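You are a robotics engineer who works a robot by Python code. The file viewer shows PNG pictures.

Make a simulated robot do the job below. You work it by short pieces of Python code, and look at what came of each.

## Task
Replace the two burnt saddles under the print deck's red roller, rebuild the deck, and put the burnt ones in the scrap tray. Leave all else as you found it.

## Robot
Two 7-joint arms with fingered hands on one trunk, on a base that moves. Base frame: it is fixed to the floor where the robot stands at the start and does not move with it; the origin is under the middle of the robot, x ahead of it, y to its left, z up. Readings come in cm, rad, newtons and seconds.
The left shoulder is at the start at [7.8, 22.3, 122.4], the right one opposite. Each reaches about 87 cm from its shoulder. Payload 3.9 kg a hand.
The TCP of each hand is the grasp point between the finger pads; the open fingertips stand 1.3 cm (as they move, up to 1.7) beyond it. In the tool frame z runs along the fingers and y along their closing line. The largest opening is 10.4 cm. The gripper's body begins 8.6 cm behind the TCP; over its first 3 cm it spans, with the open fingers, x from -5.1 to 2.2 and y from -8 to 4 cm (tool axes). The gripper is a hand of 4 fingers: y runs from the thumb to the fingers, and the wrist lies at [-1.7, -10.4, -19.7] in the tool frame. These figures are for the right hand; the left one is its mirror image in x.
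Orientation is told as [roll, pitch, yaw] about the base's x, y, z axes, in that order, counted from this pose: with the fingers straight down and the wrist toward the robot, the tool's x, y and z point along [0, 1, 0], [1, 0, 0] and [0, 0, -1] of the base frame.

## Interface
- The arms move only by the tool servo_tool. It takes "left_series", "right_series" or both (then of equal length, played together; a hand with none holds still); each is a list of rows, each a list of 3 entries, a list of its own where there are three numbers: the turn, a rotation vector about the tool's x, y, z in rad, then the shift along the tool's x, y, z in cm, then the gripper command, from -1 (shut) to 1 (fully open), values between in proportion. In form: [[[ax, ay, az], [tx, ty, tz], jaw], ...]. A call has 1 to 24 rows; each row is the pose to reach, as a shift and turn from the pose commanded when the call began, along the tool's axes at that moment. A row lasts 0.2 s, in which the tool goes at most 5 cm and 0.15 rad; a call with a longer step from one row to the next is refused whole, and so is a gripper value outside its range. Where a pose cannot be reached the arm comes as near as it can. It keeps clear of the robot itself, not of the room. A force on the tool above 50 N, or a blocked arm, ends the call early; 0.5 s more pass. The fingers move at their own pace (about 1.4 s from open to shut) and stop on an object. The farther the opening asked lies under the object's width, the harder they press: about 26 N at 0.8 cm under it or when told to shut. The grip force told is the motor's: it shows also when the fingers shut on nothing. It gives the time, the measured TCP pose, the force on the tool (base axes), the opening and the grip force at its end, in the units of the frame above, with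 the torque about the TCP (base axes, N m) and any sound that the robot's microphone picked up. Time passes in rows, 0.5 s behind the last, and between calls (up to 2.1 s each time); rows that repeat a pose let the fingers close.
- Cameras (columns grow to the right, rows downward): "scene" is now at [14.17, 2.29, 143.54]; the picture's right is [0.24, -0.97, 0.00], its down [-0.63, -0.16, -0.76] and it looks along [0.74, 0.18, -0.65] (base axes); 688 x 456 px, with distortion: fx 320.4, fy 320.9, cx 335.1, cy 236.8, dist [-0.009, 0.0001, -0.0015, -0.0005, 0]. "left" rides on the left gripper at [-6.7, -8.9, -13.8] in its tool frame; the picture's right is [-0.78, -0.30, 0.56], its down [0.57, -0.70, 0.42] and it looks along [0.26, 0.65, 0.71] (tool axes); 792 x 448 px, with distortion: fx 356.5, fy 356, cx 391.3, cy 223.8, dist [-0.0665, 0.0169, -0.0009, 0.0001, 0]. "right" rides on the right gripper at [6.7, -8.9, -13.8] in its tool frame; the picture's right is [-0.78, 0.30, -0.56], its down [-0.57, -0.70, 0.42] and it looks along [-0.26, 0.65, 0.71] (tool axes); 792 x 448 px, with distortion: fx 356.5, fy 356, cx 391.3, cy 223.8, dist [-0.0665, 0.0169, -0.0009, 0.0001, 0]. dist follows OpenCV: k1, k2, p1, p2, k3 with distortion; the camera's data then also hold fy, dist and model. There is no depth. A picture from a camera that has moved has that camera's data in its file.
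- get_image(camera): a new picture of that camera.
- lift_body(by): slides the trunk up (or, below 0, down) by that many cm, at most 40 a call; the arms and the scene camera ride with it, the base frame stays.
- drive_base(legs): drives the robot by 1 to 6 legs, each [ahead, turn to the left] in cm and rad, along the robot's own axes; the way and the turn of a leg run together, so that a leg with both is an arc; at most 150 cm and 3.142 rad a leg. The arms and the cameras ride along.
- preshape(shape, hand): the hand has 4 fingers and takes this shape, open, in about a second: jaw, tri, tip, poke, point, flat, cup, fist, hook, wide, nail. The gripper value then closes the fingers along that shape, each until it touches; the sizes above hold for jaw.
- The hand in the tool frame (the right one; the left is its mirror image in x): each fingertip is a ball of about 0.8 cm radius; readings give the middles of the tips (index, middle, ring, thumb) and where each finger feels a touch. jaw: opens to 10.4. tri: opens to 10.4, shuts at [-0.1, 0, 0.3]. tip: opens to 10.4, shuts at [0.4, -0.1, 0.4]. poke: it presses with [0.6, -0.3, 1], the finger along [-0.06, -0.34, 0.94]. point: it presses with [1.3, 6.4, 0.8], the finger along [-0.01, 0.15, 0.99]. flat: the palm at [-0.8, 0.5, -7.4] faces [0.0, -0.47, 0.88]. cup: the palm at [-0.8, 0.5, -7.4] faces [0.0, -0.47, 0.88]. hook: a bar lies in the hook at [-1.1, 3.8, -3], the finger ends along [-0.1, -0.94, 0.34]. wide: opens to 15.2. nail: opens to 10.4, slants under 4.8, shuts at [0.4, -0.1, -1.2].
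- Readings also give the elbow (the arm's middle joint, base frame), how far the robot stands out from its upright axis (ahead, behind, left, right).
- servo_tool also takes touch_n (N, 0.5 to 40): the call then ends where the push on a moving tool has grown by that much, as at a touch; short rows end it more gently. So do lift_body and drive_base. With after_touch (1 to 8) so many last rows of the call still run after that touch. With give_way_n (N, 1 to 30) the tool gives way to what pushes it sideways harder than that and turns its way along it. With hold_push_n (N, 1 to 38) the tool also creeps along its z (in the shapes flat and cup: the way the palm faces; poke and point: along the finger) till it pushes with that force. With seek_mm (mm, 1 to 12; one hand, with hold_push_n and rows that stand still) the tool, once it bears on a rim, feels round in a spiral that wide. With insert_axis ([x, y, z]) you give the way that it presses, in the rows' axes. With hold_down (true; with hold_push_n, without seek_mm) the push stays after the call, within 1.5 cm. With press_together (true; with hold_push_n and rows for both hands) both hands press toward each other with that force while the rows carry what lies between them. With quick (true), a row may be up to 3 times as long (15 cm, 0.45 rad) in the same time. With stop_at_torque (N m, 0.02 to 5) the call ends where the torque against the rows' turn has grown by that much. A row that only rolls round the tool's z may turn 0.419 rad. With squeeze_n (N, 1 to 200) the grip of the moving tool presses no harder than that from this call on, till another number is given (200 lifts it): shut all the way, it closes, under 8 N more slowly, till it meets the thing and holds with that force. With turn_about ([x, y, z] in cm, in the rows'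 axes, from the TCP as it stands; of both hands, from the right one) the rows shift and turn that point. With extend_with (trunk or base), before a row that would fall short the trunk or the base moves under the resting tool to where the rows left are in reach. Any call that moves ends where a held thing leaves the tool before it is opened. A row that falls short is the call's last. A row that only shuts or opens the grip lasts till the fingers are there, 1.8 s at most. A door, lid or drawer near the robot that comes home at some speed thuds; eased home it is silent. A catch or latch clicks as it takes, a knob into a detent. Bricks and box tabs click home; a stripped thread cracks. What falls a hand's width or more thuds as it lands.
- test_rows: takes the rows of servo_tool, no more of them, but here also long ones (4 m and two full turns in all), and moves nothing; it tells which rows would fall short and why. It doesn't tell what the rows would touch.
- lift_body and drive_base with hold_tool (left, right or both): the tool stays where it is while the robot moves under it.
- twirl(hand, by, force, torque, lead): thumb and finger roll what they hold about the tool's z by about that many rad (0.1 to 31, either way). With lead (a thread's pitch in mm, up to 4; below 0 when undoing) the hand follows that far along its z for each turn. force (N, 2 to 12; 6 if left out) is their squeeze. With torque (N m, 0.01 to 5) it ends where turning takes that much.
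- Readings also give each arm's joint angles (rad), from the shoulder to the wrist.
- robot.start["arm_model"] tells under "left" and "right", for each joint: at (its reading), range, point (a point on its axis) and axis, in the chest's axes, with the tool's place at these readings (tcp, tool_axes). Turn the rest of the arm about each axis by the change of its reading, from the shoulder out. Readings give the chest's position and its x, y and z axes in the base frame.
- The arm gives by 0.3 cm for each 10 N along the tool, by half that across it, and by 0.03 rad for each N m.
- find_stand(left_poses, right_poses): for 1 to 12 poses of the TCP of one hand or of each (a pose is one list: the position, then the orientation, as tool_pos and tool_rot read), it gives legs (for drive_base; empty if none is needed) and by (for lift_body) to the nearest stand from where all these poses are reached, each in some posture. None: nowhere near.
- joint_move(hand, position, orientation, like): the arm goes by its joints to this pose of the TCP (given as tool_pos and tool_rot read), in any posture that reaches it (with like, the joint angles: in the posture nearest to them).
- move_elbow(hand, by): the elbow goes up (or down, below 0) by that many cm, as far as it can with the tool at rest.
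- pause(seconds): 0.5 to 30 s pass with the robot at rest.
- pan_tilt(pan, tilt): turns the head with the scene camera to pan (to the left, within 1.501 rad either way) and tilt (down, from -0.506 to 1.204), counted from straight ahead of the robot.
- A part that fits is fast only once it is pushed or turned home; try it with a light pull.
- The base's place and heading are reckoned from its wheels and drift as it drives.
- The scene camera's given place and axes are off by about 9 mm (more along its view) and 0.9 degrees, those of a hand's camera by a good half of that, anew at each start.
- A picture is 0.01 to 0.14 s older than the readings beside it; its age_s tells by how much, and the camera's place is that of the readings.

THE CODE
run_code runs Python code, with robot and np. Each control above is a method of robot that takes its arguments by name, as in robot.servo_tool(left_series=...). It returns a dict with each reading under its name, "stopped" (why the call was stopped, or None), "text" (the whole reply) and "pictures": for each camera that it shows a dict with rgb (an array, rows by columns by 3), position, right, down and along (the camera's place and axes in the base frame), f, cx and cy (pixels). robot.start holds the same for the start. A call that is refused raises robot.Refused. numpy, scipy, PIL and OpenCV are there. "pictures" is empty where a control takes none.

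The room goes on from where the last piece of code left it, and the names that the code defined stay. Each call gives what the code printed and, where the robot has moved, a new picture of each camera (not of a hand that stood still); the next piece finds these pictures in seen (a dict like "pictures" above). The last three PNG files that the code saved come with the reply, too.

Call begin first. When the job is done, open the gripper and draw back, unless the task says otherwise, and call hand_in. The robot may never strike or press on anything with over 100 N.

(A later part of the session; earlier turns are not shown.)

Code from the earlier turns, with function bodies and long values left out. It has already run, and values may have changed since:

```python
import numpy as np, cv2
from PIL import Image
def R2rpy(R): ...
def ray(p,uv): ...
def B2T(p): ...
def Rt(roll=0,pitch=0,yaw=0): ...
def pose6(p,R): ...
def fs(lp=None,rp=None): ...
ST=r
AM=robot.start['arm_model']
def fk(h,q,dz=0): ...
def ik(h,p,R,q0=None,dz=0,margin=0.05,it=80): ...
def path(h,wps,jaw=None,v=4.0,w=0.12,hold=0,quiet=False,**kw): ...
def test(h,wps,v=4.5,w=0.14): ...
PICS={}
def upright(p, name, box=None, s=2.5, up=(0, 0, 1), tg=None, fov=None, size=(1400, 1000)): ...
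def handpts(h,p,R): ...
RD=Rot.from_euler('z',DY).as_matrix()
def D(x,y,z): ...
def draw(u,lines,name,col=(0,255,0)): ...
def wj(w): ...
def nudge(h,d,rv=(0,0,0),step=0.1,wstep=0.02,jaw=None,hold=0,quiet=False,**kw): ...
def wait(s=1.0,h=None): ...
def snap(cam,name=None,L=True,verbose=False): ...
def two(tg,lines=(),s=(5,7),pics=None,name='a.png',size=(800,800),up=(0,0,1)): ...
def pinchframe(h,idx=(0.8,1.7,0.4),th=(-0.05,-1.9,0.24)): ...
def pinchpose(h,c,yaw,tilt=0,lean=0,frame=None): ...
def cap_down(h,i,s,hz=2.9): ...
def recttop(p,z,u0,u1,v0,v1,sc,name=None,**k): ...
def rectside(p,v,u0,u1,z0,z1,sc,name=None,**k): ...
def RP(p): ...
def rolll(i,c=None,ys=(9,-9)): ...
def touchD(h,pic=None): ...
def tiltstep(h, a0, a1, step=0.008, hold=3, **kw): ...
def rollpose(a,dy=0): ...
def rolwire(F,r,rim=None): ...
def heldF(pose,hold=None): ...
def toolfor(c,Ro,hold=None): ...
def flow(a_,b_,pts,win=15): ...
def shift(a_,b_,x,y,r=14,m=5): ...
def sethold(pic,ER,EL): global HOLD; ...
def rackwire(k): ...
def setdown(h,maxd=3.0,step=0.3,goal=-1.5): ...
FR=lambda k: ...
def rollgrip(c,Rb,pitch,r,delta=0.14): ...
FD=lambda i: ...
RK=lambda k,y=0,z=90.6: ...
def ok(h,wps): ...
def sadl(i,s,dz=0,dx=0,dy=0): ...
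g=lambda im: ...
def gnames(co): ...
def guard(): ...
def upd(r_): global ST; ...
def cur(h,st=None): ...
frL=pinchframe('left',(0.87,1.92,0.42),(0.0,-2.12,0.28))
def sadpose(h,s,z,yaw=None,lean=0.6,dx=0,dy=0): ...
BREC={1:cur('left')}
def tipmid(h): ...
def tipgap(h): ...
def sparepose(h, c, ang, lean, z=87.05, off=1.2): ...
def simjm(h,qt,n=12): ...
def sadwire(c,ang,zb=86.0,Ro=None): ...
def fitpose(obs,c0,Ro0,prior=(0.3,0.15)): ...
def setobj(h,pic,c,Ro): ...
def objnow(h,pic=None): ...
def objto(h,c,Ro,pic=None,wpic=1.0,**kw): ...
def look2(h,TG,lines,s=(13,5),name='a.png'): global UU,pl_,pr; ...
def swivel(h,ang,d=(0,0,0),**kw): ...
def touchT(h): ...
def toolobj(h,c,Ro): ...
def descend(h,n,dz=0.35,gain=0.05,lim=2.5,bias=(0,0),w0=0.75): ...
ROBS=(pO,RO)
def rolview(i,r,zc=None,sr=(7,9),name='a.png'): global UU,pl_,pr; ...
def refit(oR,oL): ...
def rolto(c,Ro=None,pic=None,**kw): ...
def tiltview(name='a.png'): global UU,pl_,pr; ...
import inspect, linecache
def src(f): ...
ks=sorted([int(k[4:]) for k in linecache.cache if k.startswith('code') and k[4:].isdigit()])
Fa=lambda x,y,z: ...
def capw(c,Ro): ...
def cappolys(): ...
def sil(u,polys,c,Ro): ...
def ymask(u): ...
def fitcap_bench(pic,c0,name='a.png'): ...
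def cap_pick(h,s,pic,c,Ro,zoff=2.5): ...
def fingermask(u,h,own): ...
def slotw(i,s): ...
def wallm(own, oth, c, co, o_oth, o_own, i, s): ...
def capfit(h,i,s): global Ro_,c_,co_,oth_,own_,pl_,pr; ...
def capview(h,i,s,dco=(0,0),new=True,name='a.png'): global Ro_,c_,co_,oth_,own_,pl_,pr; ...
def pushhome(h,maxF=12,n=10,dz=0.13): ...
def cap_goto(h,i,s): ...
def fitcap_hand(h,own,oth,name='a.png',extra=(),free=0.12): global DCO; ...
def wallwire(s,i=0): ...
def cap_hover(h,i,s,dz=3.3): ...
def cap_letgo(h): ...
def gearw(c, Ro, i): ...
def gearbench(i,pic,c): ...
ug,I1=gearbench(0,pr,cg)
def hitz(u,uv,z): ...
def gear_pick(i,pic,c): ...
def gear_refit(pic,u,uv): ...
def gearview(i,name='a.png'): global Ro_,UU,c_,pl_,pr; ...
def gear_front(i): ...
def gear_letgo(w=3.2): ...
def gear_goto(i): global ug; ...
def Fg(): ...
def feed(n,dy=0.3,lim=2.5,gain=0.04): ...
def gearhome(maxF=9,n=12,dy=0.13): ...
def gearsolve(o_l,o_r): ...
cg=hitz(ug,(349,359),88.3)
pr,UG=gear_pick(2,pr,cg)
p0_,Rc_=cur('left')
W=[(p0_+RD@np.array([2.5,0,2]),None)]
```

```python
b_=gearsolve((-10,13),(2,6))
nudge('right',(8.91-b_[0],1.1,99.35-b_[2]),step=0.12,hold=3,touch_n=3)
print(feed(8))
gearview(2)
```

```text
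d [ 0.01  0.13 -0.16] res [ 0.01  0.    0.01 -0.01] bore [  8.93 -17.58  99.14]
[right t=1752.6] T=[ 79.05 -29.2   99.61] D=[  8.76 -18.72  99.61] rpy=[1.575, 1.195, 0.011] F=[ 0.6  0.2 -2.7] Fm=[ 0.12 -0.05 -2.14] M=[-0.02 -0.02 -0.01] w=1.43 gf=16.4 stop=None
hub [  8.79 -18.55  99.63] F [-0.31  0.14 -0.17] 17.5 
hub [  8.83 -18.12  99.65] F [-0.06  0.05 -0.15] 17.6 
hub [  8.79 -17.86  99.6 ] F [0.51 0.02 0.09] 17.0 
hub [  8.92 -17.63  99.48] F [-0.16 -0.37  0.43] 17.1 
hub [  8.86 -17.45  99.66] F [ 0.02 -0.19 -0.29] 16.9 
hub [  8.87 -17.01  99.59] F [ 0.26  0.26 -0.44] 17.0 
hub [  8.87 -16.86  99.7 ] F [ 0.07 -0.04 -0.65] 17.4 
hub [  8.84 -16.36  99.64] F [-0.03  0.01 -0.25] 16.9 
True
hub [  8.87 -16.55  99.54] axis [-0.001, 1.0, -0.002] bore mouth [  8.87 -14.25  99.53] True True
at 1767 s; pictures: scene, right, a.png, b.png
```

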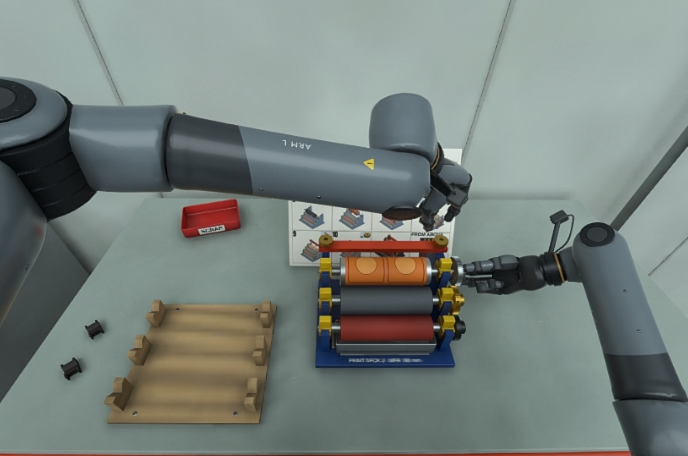

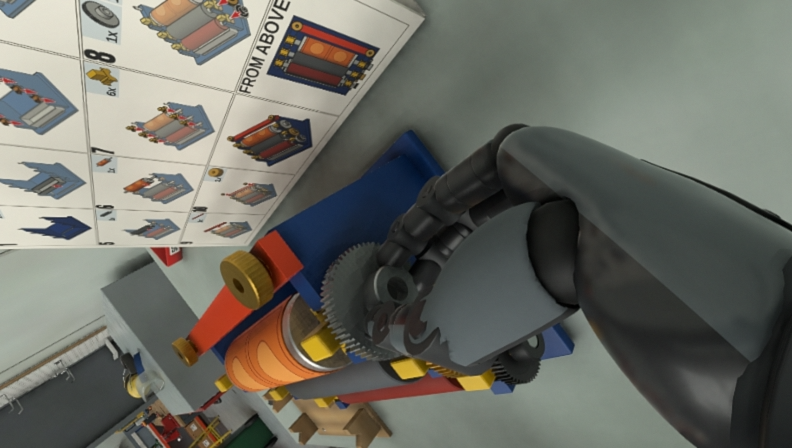

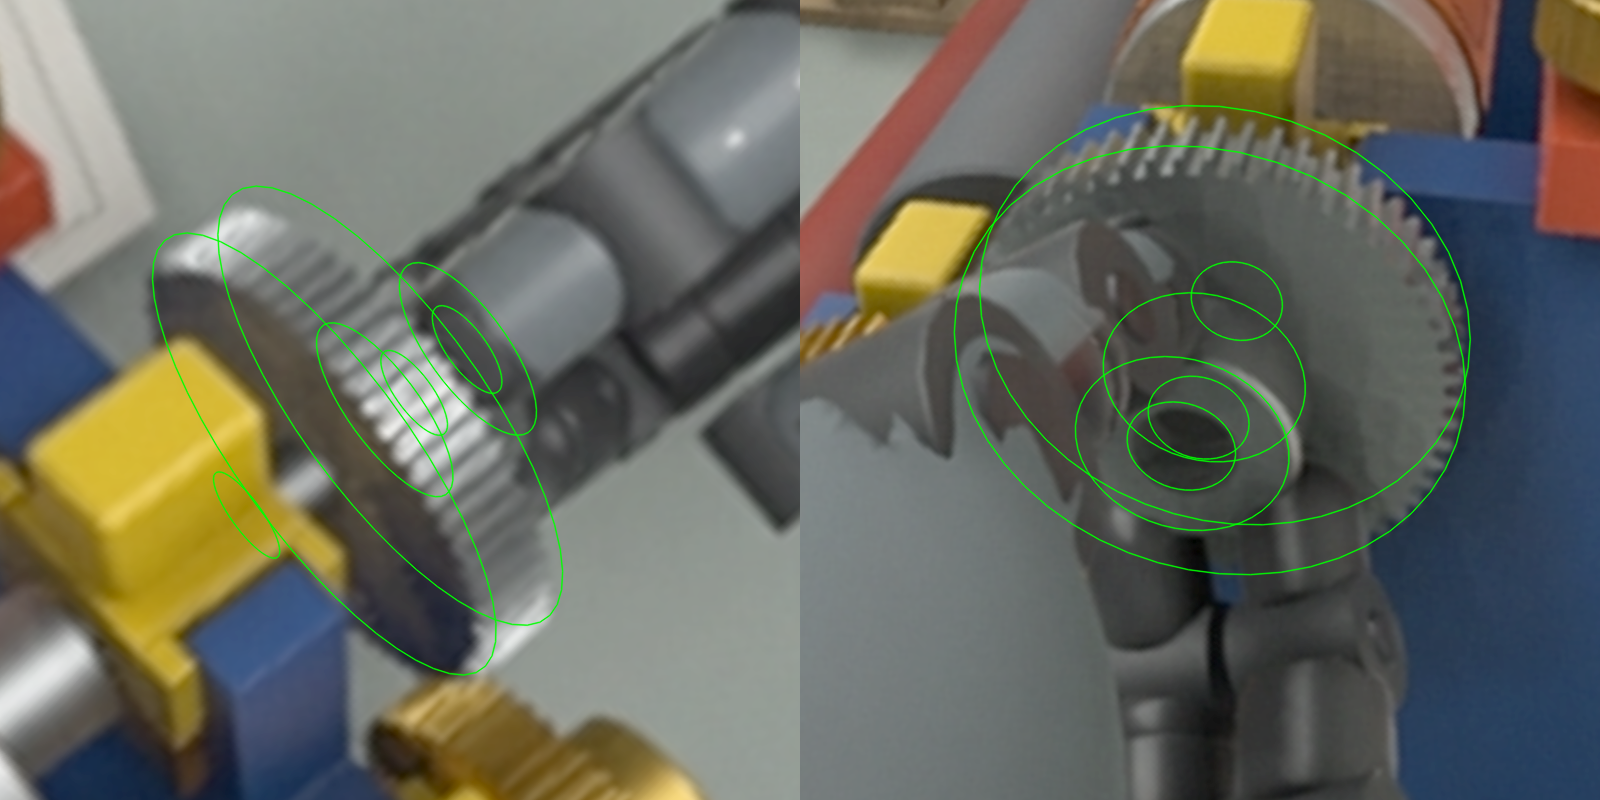

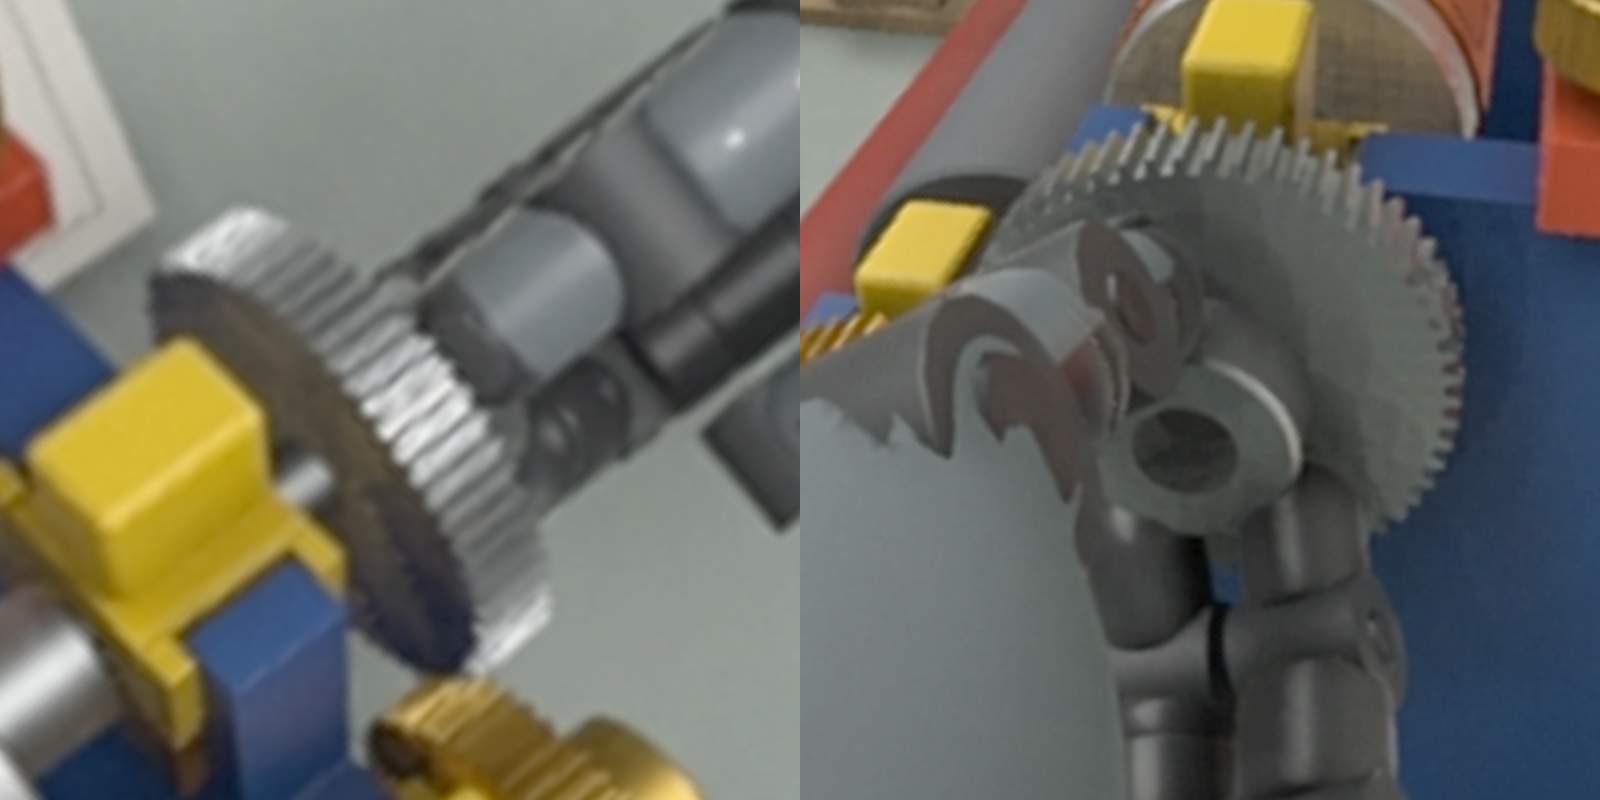

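```python
feed(1,dy=0.3)
heard=gearhome(); print(heard); assert heard
gear_letgo(3.4)
pO=ROBS[0]+RD@np.array([4,-5,2]); p0_,_=cur('right')
W=[(p0_+[0,-5,1],None),(pO,ROBS[1])]; assert ok('right',W); path('right',W,v=2,w=0.08,hold=2)
pr=snap('right','g2_back'); pl_=snap('left'); two(D(4.3,-14.5,96),s=(5,3.5),name='a.png',size=(900,900))
```

```text
hub [  8.85 -16.22  99.61] F [ 0.41 -0.33 -0.55] 16.8 
hub [  8.89 -16.08  99.74] F [-0.2  0.  -0.8] 17.3
hub [  8.99 -16.    99.69] F [-0.9 -0.6  1.3] 17.7
hub [  8.93 -15.83  99.62] F [-0.2  0.   0. ] 17.2
hub [  8.82 -15.71  99.59] F [ 0.3 -0.4 -0.7] 16.8
   >> heard: snap
hub [  8.81 -15.73  99.57] F [-0.6 -3.3 -0.8] 17.8
hub [  8.82 -15.72  99.57] F [-1.3 -5.4  0.1] 17.2
True
pull [-1.1 -3.2 -2.3] [  8.83 -15.74  99.57]
pull [ 1.1 -2.  -2.1] [  8.8  -15.74  99.57]
pull [-0.5  0.  -2.7] [  8.82 -15.75  99.57]
pull [-1.   1.9 -3.8] [  8.79 -15.71  99.73]
[right t=1783.4] T=[ 79.06 -26.18  99.61] D=[  8.8  -15.69  99.61] rpy=[1.573, 1.197, 0.008] F=[ 0.2 -3.  -2.3] Fm=[ 1.12 -0.83 -3.24] M=[-0.05  0.    0.  ] w=1.46 gf=17.4 stop=None
[right t=1788.6] T=[ 79.12 -29.79  99.5 ] D=[  8.82 -19.31  99.5 ] rpy=[1.576, 1.195, 0.013] F=[ 0.3 -0.1 -0.1] M=[ 0.01  0.01 -0.02] w=3.61 gf=0.0 stop=None
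[right t=1795.1] T=[ 75.57 -39.44 100.8 ] D=[  5.2  -28.93 100.8 ] rpy=[0.468, -0.154, 0.585] F=[-0.1  0.1 -0.8] Fm=[-0.27  0.21  0.28] M=[0.01 0.01 0.01] w=3.61 gf=0.1 stop=None
at 1795 s; pictures: scene, right, a.png
```

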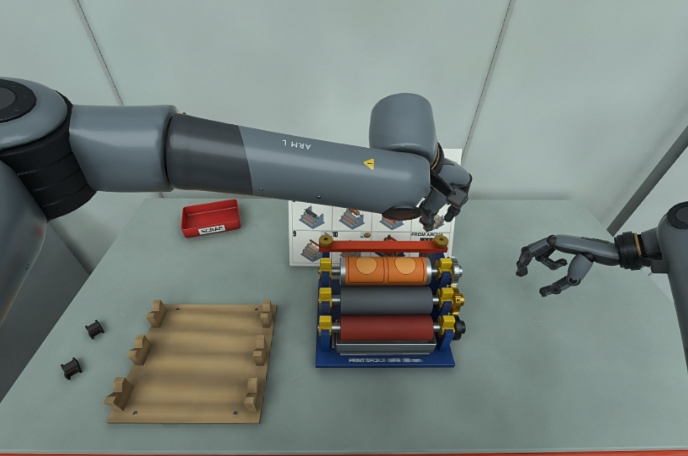

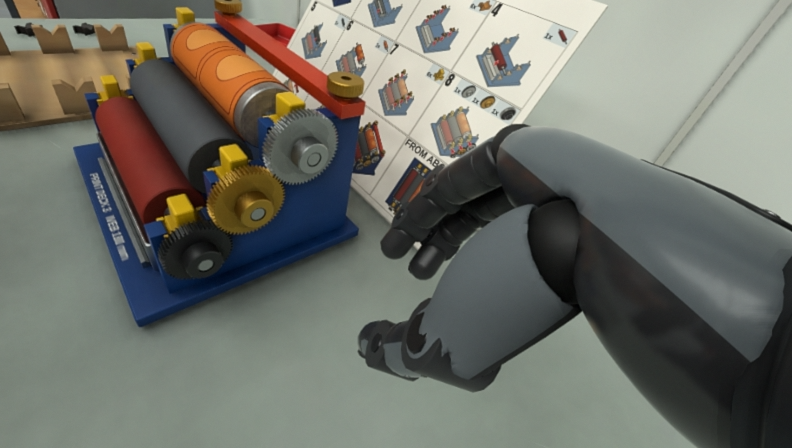

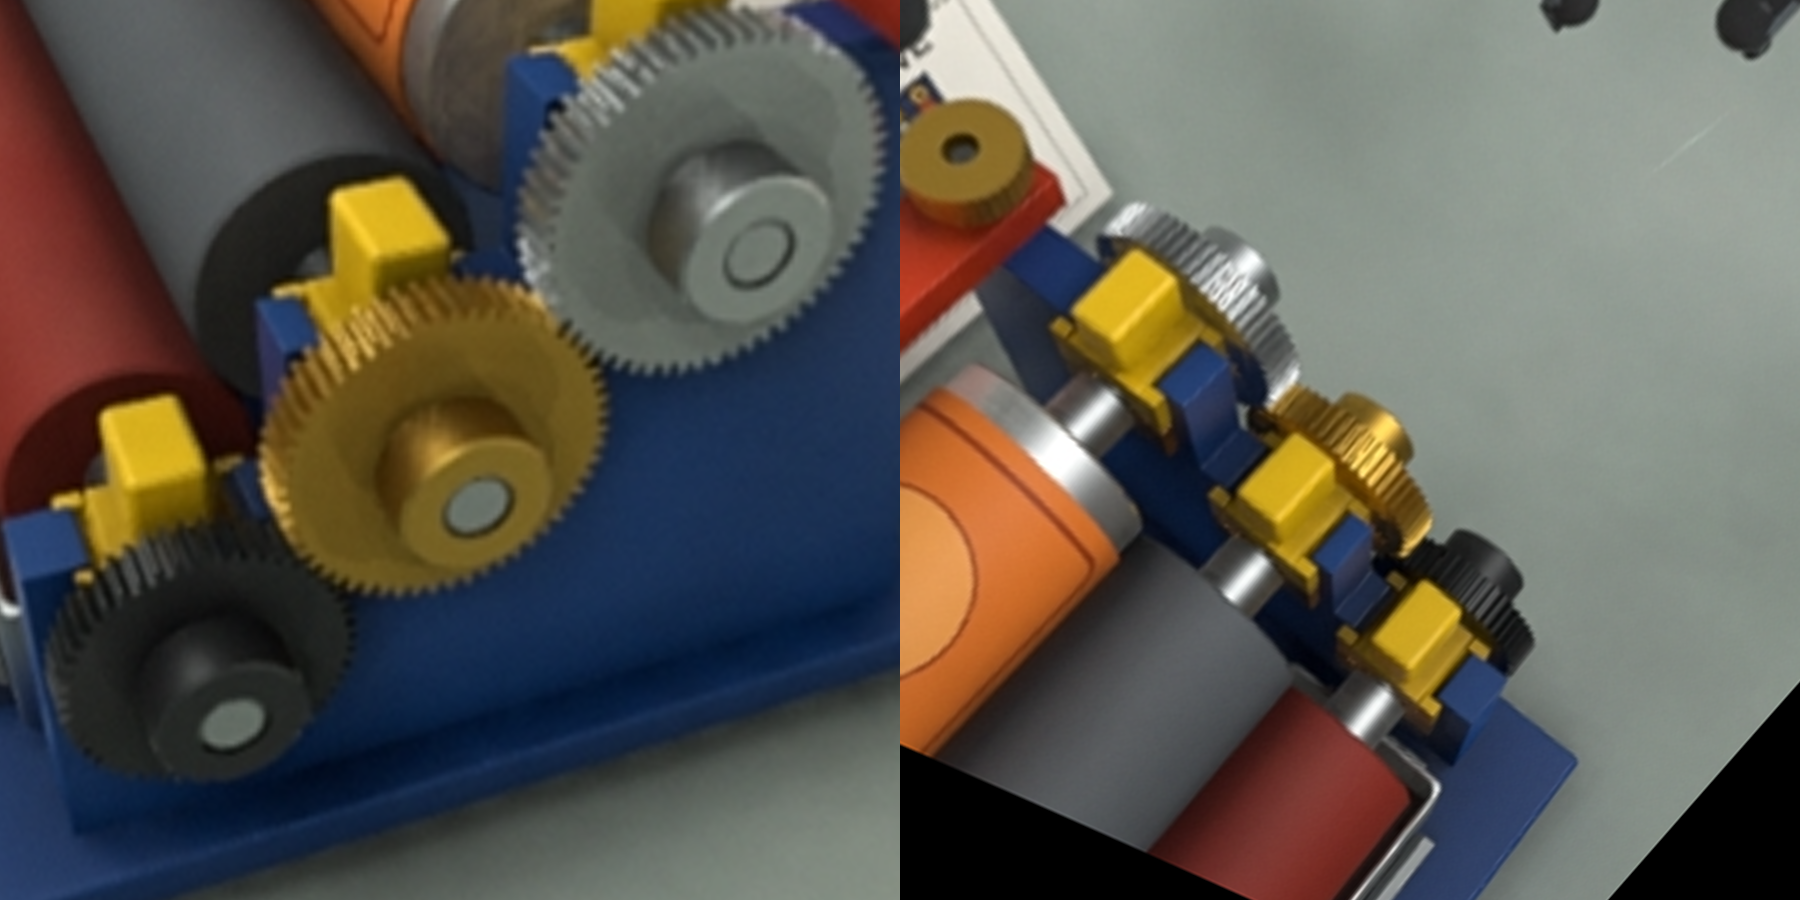

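```python
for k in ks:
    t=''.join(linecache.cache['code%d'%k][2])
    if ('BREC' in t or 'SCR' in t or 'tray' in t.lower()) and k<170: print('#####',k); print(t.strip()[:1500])
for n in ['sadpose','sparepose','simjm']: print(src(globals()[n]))
for k,v in BREC.items(): print(k,v[0],R2rpy(v[1]).round(3),PICS[f'b{k}_down']['st']['left_joint angles'],PICS[f'b{k}_down']['st']['chest position'],PICS[f'b{k}_down']['st']['left_fingertips'])
Image.fromarray(np.vstack([np.hstack([PICS['b1_down']['rgb'],PICS['b1_lies']['rgb']]),np.hstack([PICS['b-1_down']['rgb'],PICS['b-1_lies']['rgb']])])).save('a.png')
```

```text
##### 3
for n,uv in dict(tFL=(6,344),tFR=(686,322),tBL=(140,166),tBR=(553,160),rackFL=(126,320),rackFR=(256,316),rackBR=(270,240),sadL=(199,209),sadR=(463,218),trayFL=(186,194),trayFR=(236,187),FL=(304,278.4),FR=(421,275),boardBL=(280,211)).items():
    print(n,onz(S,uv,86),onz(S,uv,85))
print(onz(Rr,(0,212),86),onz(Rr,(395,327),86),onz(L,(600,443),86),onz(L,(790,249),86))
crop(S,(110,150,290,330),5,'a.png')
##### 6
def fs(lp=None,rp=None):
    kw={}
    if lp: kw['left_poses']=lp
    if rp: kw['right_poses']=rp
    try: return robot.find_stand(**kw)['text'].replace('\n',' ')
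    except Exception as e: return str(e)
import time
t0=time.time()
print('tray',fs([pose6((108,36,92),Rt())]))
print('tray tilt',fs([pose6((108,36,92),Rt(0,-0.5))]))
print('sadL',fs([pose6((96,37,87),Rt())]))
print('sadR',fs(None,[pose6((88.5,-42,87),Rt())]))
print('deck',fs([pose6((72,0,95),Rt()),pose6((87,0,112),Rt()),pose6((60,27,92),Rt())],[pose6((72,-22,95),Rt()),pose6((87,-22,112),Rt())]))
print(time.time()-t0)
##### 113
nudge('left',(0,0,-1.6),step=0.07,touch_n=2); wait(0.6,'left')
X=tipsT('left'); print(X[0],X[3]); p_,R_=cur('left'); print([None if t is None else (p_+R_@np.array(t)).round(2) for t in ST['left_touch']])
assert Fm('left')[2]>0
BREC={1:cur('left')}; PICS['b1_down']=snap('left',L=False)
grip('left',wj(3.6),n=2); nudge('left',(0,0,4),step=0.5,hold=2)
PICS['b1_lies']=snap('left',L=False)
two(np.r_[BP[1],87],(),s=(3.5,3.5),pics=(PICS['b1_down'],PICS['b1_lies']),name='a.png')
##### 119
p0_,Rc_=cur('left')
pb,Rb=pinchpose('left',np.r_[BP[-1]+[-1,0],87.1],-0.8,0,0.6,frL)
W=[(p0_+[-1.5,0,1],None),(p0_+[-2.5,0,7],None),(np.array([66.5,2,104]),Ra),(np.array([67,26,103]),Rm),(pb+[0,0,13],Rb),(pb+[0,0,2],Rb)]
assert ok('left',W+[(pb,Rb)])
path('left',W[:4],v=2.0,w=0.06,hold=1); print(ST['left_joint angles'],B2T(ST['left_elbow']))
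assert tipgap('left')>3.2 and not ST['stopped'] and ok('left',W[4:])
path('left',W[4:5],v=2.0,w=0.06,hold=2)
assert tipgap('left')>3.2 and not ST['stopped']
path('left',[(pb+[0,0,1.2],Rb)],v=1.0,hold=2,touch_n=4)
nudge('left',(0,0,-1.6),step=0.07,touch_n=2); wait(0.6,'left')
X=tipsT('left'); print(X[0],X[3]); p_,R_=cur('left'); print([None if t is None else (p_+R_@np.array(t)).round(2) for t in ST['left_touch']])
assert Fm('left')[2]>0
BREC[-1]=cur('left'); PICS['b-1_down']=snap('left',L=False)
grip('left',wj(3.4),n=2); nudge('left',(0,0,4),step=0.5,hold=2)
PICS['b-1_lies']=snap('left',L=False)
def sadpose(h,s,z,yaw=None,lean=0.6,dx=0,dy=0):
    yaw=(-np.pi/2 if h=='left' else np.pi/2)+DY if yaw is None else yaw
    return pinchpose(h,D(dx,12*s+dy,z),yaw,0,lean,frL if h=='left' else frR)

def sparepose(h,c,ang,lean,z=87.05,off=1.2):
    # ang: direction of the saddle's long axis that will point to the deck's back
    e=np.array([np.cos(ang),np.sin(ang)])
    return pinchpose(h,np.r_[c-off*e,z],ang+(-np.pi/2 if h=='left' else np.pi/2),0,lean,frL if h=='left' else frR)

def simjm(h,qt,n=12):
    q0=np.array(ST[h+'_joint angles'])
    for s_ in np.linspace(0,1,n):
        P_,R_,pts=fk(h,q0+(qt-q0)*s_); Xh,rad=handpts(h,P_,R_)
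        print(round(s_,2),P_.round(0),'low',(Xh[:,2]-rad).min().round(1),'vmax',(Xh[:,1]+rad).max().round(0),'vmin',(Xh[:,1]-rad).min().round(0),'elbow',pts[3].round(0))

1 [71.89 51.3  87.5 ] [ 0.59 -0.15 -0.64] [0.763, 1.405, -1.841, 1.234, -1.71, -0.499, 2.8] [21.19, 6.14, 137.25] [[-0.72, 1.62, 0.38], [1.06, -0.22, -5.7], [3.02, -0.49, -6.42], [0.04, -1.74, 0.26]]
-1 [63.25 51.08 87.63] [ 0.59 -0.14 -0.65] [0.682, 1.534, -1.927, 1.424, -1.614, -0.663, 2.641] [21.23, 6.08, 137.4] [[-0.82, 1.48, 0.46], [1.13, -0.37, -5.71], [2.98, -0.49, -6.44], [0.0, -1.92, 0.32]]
at 1795 s; pictures: a.png
```

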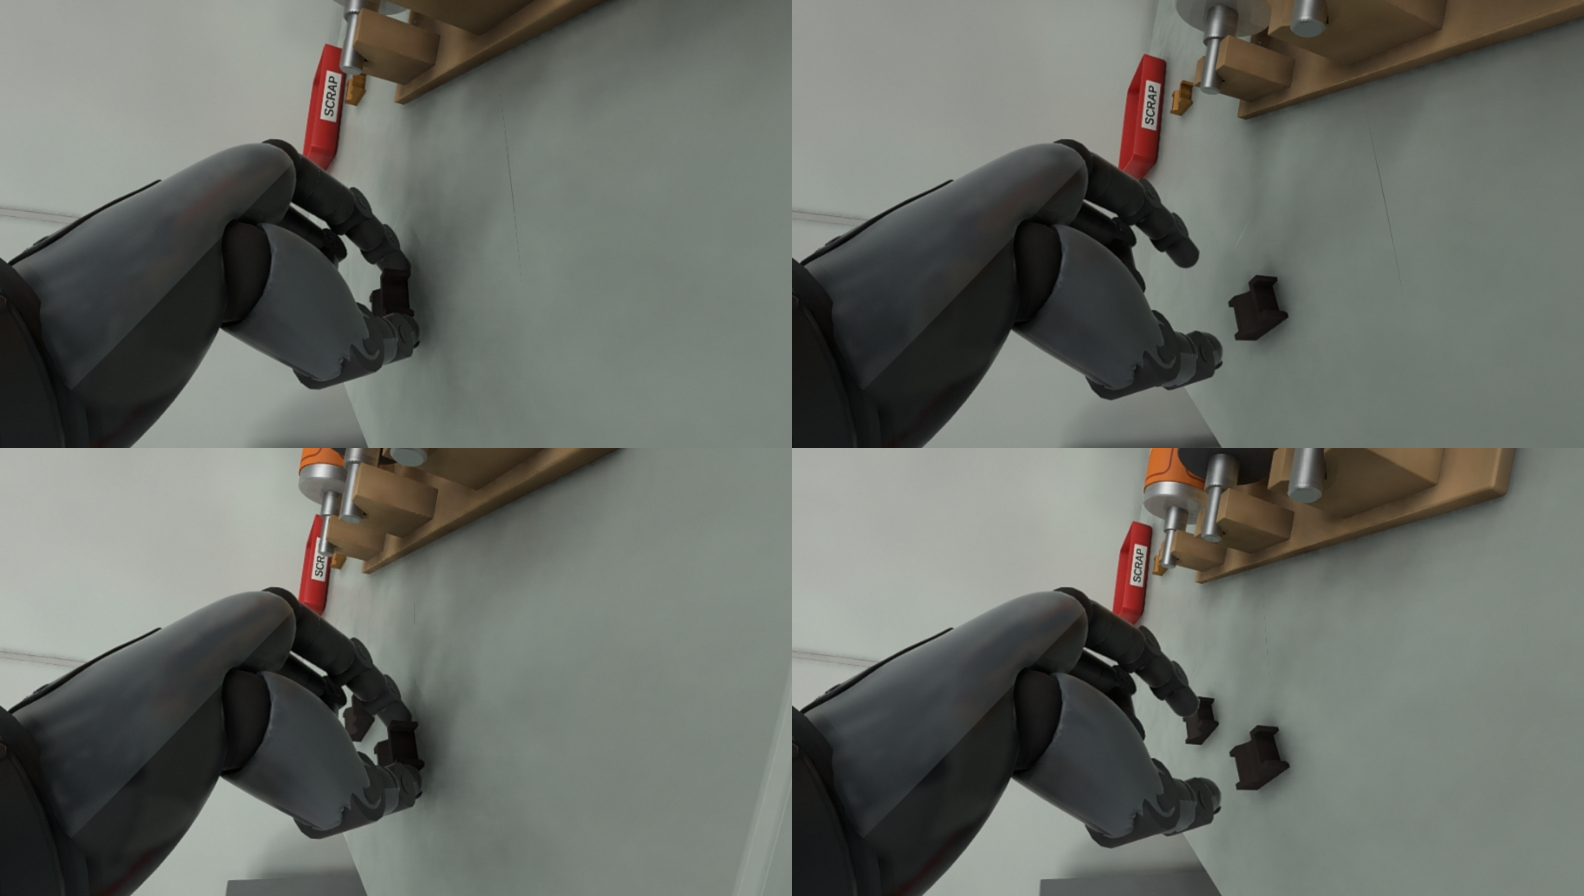

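```python
print(ST['chest position'],ST['robot x, y, heading'],ST['trunk travel left (down, up)'])
TC=np.array([108.5,35.8])
for lean in (0.3,0.6,0.8,1.0):
    ps,Rs=pinchpose('left',np.r_[TC,87.6],-np.pi/2+0.25,0,lean,frL)
    print(lean,R2rpy(Rs),fs([pose6(ps,Rs)]))
    for dz in (-5,-12,-19,-26,-33):
        q,e1,e2=ik('left',ps,Rs,q0=np.array([0.68,0.97,-0.8,0.87,-0.83,0.74,1.04]),dz=dz); Xh,rad=handpts('left',ps,Rs)
        print('   ',dz,q.round(2),round(e1,1),round(e2,2),fk('left',q,dz)[2][3].round(0),(Xh[7:,2]-rad[7:]).round(1))
print(robot.start['text'][:1500])
```

```text
[21.3, 6.18, 128.72] [21.09, 6.13, 0.283] [-74.1, 19.9]
0.3 [ 0.29 -0.09 -1.13] legs: None by: None
    -5 [ 1.17  0.54 -2.52  0.08  0.65  1.    1.17] 11.2 0.02 [ 56.  31. 114.] [ 92.6  94.1  95.7 100.4  97.2]
    -12 [ 1.26  0.58 -2.52  0.08  0.61  1.08  1.23] 10.1 0.03 [ 57.  31. 110.] [ 92.6  94.1  95.7 100.4  97.2]
    -19 [ 1.36  0.62 -2.52  0.08  0.55  1.16  1.28] 9.5 0.05 [ 58.  31. 106.] [ 92.6  94.1  95.7 100.4  97.2]
    -26 [ 1.59  0.75 -2.52  0.38  0.48  1.11  1.27] 9.7 0.07 [ 58.  33. 106.] [ 92.6  94.1  95.7 100.4  97.2]
    -33 [ 1.55  0.69 -2.52  0.09  0.45  1.3   1.39] 10.2 0.09 [59. 31. 98.] [ 92.6  94.1  95.7 100.4  97.2]
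0.6 [ 0.58 -0.15 -1.16] legs: [[0.0, -1.571], [-45.0, 0.0]] by: -20.0
    -5 [ 1.16  0.46 -2.52  0.08  1.33  0.85  0.75] 8.4 0.21 [ 57.  29. 113.] [91.9 92.8 91.6 97.8 95.3]
    -12 [ 1.24  0.52 -2.52  0.08  1.16  0.91  0.86] 6.1 0.13 [ 57.  30. 108.] [91.9 92.8 91.6 97.8 95.3]
    -19 [ 1.3   0.61 -2.52  0.08  0.76  0.94  1.  ] 4.2 0.04 [ 58.  32. 104.] [91.9 92.8 91.6 97.8 95.3]
    -26 [ 1.54  0.75 -2.52  0.38  0.66  0.89  0.99] 4.0 0.01 [ 58.  33. 105.] [91.9 92.8 91.6 97.8 95.3]
    -33 [ 1.51  0.69 -2.52  0.08  0.57  1.08  1.18] 4.2 0.02 [58. 32. 96.] [91.9 92.8 91.6 97.8 95.3]
0.8 [ 0.79 -0.17 -1.2 ] legs: [[0.0, -1.571], [-37.5, 0.0]] by: -20.0
    -5 [ 1.1   0.44 -2.52  0.08  1.44  0.74  0.43] 6.7 0.18 [ 56.  29. 111.] [91.  91.5 88.5 95.3 93.4]
    -12 [ 1.16  0.53 -2.52  0.08  1.11  0.75  0.57] 4.4 0.12 [ 56.  31. 106.] [91.  91.5 88.5 95.3 93.4]
    -19 [ 1.39  0.69 -2.49  0.4   1.    0.73  0.56] 1.4 0.01 [ 58.  33. 107.] [91.  91.5 88.5 95.3 93.4]
    -26 [ 1.44  0.7  -2.52  0.26  0.86  0.82  0.76] 0.4 0.0 [ 58.  33. 101.] [91.  91.5 88.5 95.3 93.4]
    -33 [ 1.52  0.73 -2.52  0.22  0.73  0.89  0.91] 0.5 0.0 [58. 33. 97.] [91.  91.5 88.5 95.3 93.4]
1.0 [ 0.99 -0.2  -1.23] legs: [[0.0, -1.571], [-15.0, 0.0], [0.0, 1.571]] by: -30.0
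    -5 [ 1.06  0.42 -2.49  0.1   1.48  0.71  0.06] 4.5 0.03 [ 55.  29. 110.] [89.8 89.9 85.3 92.2 91.1]
    -12 [ 1.15  0.5  -2.52  0.14  1.43  0.73  0.18] 1.2 0.01 [ 56.  30. 106.] [89.8 89.9 85.3 92.2 91.1]
    -19 [ 1.13  0.58 -0.87  0.1  -0.47  0.73  0.46] 0.0 0.0 [ 58.  30. 103.] [89.8 89.9 85.3 92.2 91.1]
    -26 [ 1.1   0.75 -0.72  0.4  -0.82  0.68  0.77] 0.0 0.0 [56. 35. 97.] [89.8 89.9 85.3 92.2 91.1]
    -33 [ 1.2   0.82 -0.78  0.45 -0.88  0.72  0.93] 0.0 0.0 [56. 36. 94.] [89.8 89.9 85.3 92.2 91.1]
t: 0.0
left_tool_pos: [51.31, 32.2, 118.93]
left_tool_rot: [-0.001, -0.001, 0.001]
left_ft_force: [-0.3, -0.8, 0.8]
left_wrist_torque: [0.0, 0.02, -0.01]
left_grip_width: 10.37
left_grip_force: 0.2
left_shape: jaw
left_fingertips: [[-1.22, 5.83, 0.38], [1.14, 5.98, 0.49], [3.5, 6.01, 0.0], [-0.05, -6.0, 0.08]]
left_joint angles: [0.426, 1.342, 0.108, 2.227, 1.271, -1.634, 0.724]
left_elbow: [16.74, 49.72, 118.36]
right_tool_pos: [45.4, -14.28, 120.09]
right_tool_rot: [-0.002, -0.001, 0.0]
right_ft_force: [0.6, -0.1, 0.1]
right_wrist_torque: [0.0, -0.01, 0.01]
right_grip_width: 10.35
right_grip_force: 0.1
right_shape: jaw
right_fingertips: [[1.24, 5.82, 0.25], [-1.06, 6.02, 0.39], [-3.54, 5.9, 0.09], [0.02, -6.02, 0.1]]
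right_joint angles: [1.159, 1.316, -0.469, 2.131, -1.777, 1.724, -2.157]
right_elbow: [24.86, -45.98, 126.44]
trunk travel left (down, up): [-67.5, 26.5]
robot x, y, heading: [0.09, 0.19, 0.001]
stands out: [59.1, 23.5, 57.4, 53.4]
chest position: [0.1, 0.1, 122.32]
chest axes: [[1.0, 0.0, -0.0002], [0.0, 1.0, 0.0], [0.0002, 0.0, 1.0]]
head pan, tilt: [0.244, 0.709]
at 1795 s; pictures: scene
```

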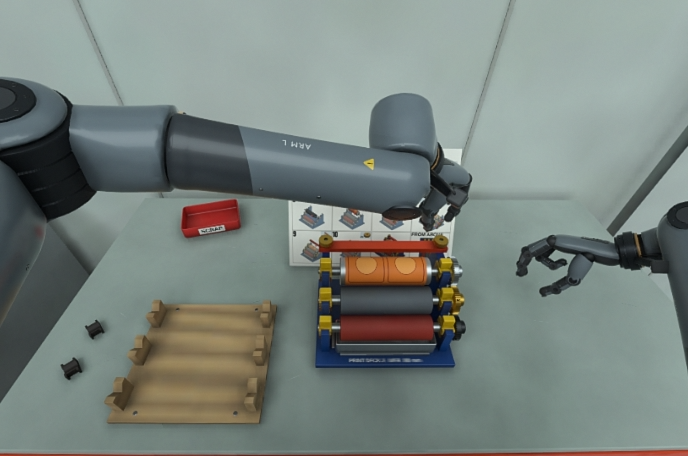

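```python
for yaw in (0.25,-0.2):
  for tilt in (0.0,-0.15,-0.3):
    ps,Rs=pinchpose('left',np.r_[109.5,35.8,88.0],yaw,tilt,0.0,frL)
    print('yaw',yaw,'tilt',tilt,R2rpy(Rs).round(2),(Rs@pinchframe('left')[1][:,1]).round(2))
    for dz in (-5,-12,-19,-26):
        best=None
        for q0 in ([0.68,0.97,-0.8,0.87,-0.83,0.74,1.04],[1.1,0.6,-0.6,0.6,0.3,-0.9,0.5],[1.1,0.6,-1.5,0.6,1.2,-0.9,1.5]):
            q,e1,e2=ik('left',ps,Rs,q0=np.array(q0),dz=dz)
            if best is None or e1+30*e2<best[1]+30*best[2]-0.01: best=(q,e1,e2)
        q,e1,e2=best; print('   ',dz,q.round(2),round(e1,1),round(e2,2),fk('left',q,dz)[2][3].round(0))
print(np.array(AM['left']['range']).round(2).tolist(),frL)
ims=[]
for n in ('l15','l16','l17'):
    u=upright(PICS[n],None,tg=np.array([109,36,88.]),s=3.5 ,size=(600,500)); ims.append(u['rgb'])
Image.fromarray(np.hstack(ims)).save('a.png')
```

```text
yaw 0.25 tilt 0.0 [-0.01 -0.03  0.46] [ 0.97  0.23 -0.01]
    -5 [ 1.22  0.33 -1.8   0.08  1.66 -0.6   0.72] 7.6 0.03 [ 58.  23. 114.]
    -12 [ 1.33  0.36 -1.73  0.08  1.64 -0.71  0.65] 5.5 0.02 [ 59.  23. 111.]
    -19 [ 1.44  0.39 -1.68  0.08  1.63 -0.81  0.59] 4.4 0.01 [ 60.  23. 107.]
    -26 [ 1.54  0.42 -1.64  0.08  1.62 -0.91  0.55] 4.1 0.02 [ 60.  23. 104.]
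yaw 0.25 tilt -0.15 [-0.04 -0.18  0.47] [0.96 0.23 0.14]
    -5 [ 1.33  0.54 -2.25  0.55  1.42 -0.35  1.42] 4.8 0.04 [ 59.  29. 118.]
    -12 [ 1.31  0.35 -1.9   0.08  1.66 -0.55  0.79] 3.3 0.02 [ 59.  23. 110.]
    -19 [ 1.42  0.39 -1.81  0.11  1.65 -0.66  0.71] 2.2 0.02 [ 60.  23. 106.]
    -26 [ 1.52  0.43 -1.75  0.12  1.64 -0.77  0.64] 1.7 0.01 [ 60.  23. 103.]
yaw 0.25 tilt -0.3 [-0.07 -0.33  0.47] [0.93 0.22 0.29]
    -5 [ 1.28  0.43 -2.52  0.39  1.28 -0.23  1.8 ] 2.6 0.03 [ 58.  27. 116.]
    -12 [ 1.37  0.45 -2.38  0.36  1.55 -0.34  1.38] 0.4 0.0 [ 59.  26. 112.]
    -19 [ 1.21  0.43 -0.59  0.37  0.27 -0.68  0.87] 0.0 0.0 [ 59.  26. 104.]
    -26 [ 1.24  0.5  -0.53  0.53  0.29 -0.84  0.8 ] 0.0 0.0 [59. 28. 99.]
yaw -0.2 tilt 0.0 [-0.01 -0.03  0.01] [ 0.98 -0.22 -0.01]
    -5 [ 1.24  0.51 -2.52  0.08  0.14  0.6   2.62] 8.2 0.05 [ 57.  30. 115.]
    -12 [ 1.33  0.41 -1.28  0.09  1.66 -0.69 -0.11] 6.5 0.01 [ 60.  24. 113.]
    -19 [ 1.42  0.47 -1.27  0.13  1.65 -0.82 -0.09] 6.2 0.02 [ 60.  25. 109.]
    -26 [ 1.53  0.49 -1.27  0.09  1.63 -0.9  -0.09] 5.1 0.01 [ 60.  24. 105.]
yaw -0.2 tilt -0.15 [-0.04 -0.18  0.02] [ 0.97 -0.22  0.14]
    -5 [ 1.17  0.51 -1.31  0.34  1.65 -0.39  0.  ] 5.7 0.03 [ 58.  28. 116.]
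    -12 [ 1.25  0.57 -1.3   0.38  1.58 -0.52  0.07] 4.4 0.01 [ 59.  29. 112.]
    -19 [ 1.51  0.69 -2.52  0.38  0.16  0.51  2.55] 3.5 0.03 [ 58.  32. 111.]
    -26 [ 1.49  0.54 -1.23  0.18  1.66 -0.77 -0.09] 3.3 0.02 [ 60.  26. 105.]
yaw -0.2 tilt -0.3 [-0.07 -0.33  0.02] [ 0.93 -0.21  0.29]
    -5 [ 1.12  0.58 -1.32  0.47  1.48 -0.2   0.21] 3.9 0.02 [ 57.  31. 115.]
    -12 [ 1.4   0.66 -2.52  0.53  0.87  0.2   1.87] 2.1 0.03 [ 58.  32. 114.]
    -19 [ 1.31  0.66 -1.23  0.45  1.57 -0.47  0.06] 0.7 0.0 [ 59.  31. 108.]
    -26 [ 1.42  0.64 -1.07  0.36  1.49 -0.62 -0.02] 0.0 0.0 [ 59.  29. 104.]
[[-1.15, 2.97], [-0.4, 2.57], [-2.57, 2.57], [0.03, 2.51], [-2.86, 2.86], [-2.01, 2.01], [-3.0, 3.0]] (array([-0.43, -0.1 ,  0.35]), array([[ 0.98, -0.21,  0.01],
       [ 0.21,  0.98, -0.03],
       [-0.  ,  0.03,  1.  ]]))
at 1795 s; pictures: a.png
```

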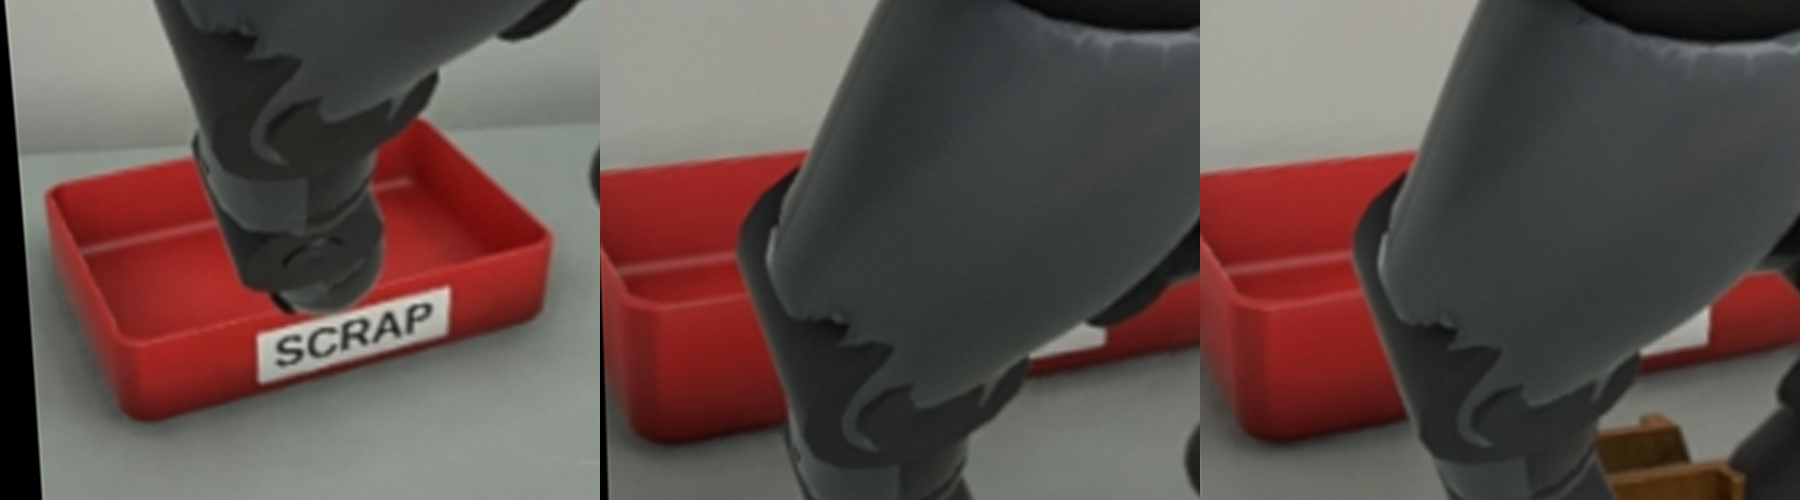

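```python
u=upright(PICS['l15'],None,tg=np.array([109,36,88.]),s=3.5,size=(600,500))
for b,t in (((135,420),(122,345)),((543,315),(552,238))):
    B_=hitz(u,b,86); o_,d_=ray(u,t); k_=((B_-o_)[:2]@d_[:2])/(d_[:2]@d_[:2]); print(B_,o_+k_*d_)
for t in ((122,345),(552,238),(420,118),(47,190)): print(hitz(u,t,89.0),hitz(u,t,89.5))
p0_,Rc_=cur('right'); W=[(p0_+[-3,-6,8],None),(np.array([62,-42,124.]),Rt(0.2,-0.2,0.2))]
assert ok('right',W); path('right',W,v=3,w=0.08,hold=1); print(ST['right_joint angles'],B2T(ST['right_elbow']))
p0_,Rc_=cur('left'); W=[(p0_+[-2,3,4],None),(np.array([72,15,118.]),Rt(0,-0.2,-0.2))]
assert ok('left',W); path('left',W,v=3,w=0.08,hold=1); print(ST['left_joint angles'],B2T(ST['left_elbow']))
pk,Rk=pinchpose('left',np.array([72.6,52,87.1]),0.77,0,0.1,frL)
print(R2rpy(Rk)); test('left',[(pk+[-3,-10,22],Rk),(pk+[0,0,8],Rk),(pk,Rk)])
for q0 in (ST['left_joint angles'],[0.68,0.97,-0.8,0.87,-0.83,0.74,1.04],[0.6,0.9,-0.6,1.6,0.3,-1.2,0.8]):
    q,e1,e2=ik('left',pk,Rk,q0=np.array(q0)); print(q.round(2),round(e1,1),round(e2,2),fk('left',q)[2][3].round(0))
```

```text
[102.54  42.16  86.  ] [102.53  42.34  89.08]
[106.71  27.34  86.  ] [106.72  27.37  89.32]
[102.63  42.35  89.  ] [101.96  42.31  89.5 ]
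[107.21  27.19  89.  ] [106.44  27.47  89.5 ]
[117.04  30.01  89.  ] [116.06  30.23  89.5 ]
[112.73  45.21  89.  ] [111.84  45.11  89.5 ]
[right t=1798.0] T=[ 62.09 -41.97 124.03] D=[ -8.31 -31.34 124.03] rpy=[0.199, -0.197, 0.204] F=[-0.1  0.1 -0.2] M=[ 0.03 -0.02  0.01] w=3.61 gf=0.1 stop=None
[-0.072, 0.881, 0.93, 2.307, 1.536, -1.733, 0.173] [ 28.93 -46.06 112.12]
[left t=1801.9] T=[ 71.9   15.04 117.7 ] D=[  1.98  25.58 117.7 ] rpy=[0.002, -0.2, -0.199] F=[-0.7 -0.3  0.5] M=[-0.   -0.01  0.  ] w=2.78 gf=0.0 stop=None
[0.454, 0.84, -0.319, 2.51, 0.602, -1.662, 0.803] [ 43.59  42.06 112.52]
[ 0.09 -0.05  0.98]
every row is in reach
left fingertips at the last pose, as now bent (base frame): [[56.5, 71.7, 87.2], [54.3, 69.7, 92.2], [52.4, 69.9, 93.2], [54.4, 68.0, 87.2]]
[-0.02  0.62 -0.06  1.65 -0.05 -1.32  1.12] 0.0 0.0 [ 31.  39. 105.]
[ 0.73  1.52 -1.5   1.79  0.52 -1.01  2.03] 0.0 0.0 [ 39.  50. 128.]
[-0.02  0.97 -0.33  1.69  0.19 -1.29  1.42] 0.0 0.0 [ 32.  46. 112.]
at 1802 s; pictures: scene, right, left
```

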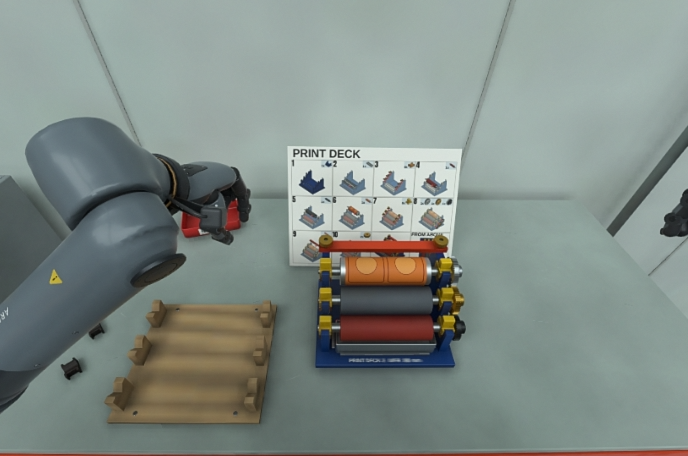

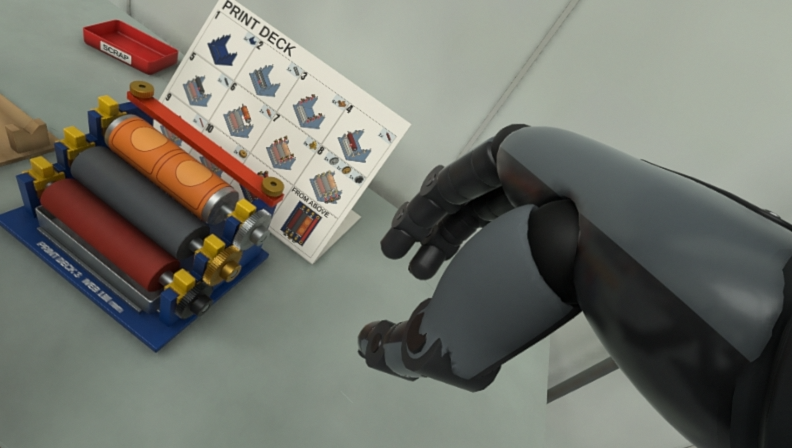

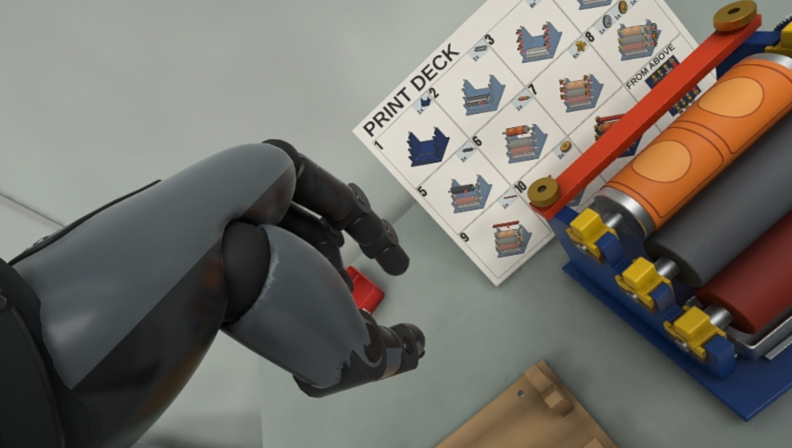

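```python
TRAYC=np.array([109.6,36.2]); TRAYA=0.275
W=[(pk+[-3,-10,22],Rk),(pk+[0,0,9],Rk)]
assert ok('left',W+[(pk,Rk)]); path('left',W,v=2.5,w=0.08,hold=1,jaw=wj(4.6)); print(ST['left_joint angles'],B2T(ST['left_elbow']))
pa_=snap('left')
path('left',[(pk+[0,0,4],Rk)],v=1,hold=3,touch_n=4); pl_=snap('left')
def bright(u,g=0.55): u['rgb']=np.uint8(255*(u['rgb']/255)**g); return u
U_=[bright(upright(pc,None,tg=np.array([72.6,52,86.7]),s=s_,size=(800,800))) for pc,s_ in((pa_,8),(pl_,6.5))]
Image.fromarray(np.hstack([draw(u,sadwire(np.array([72.6,52]),0.77),'a.png') for u in U_])).save('a.png')
```

```text
[left t=1807.0] T=[72.34 52.35 96.54] D=[ 2.75 62.88 96.54] rpy=[0.09, -0.05, 0.979] F=[ 0.5 -0.1  0.3] M=[ 0.02  0.02 -0.02] w=4.45 gf=0.0 stop=None
[-0.017, 0.885, -0.075, 1.85, 0.204, -1.508, 1.197] [ 31.78  44.48 110.  ]
[left t=1809.7] T=[72.28 52.08 91.68] D=[ 2.68 62.62 91.68] rpy=[0.088, -0.052, 0.979] F=[-0.7  0.2 -0.1] Fm=[ 0.05 -0.06 -0.23] M=[ 0.01 -0.01  0.02] w=4.45 gf=0.1 stop=None
at 1810 s; pictures: scene, left, a.png
```

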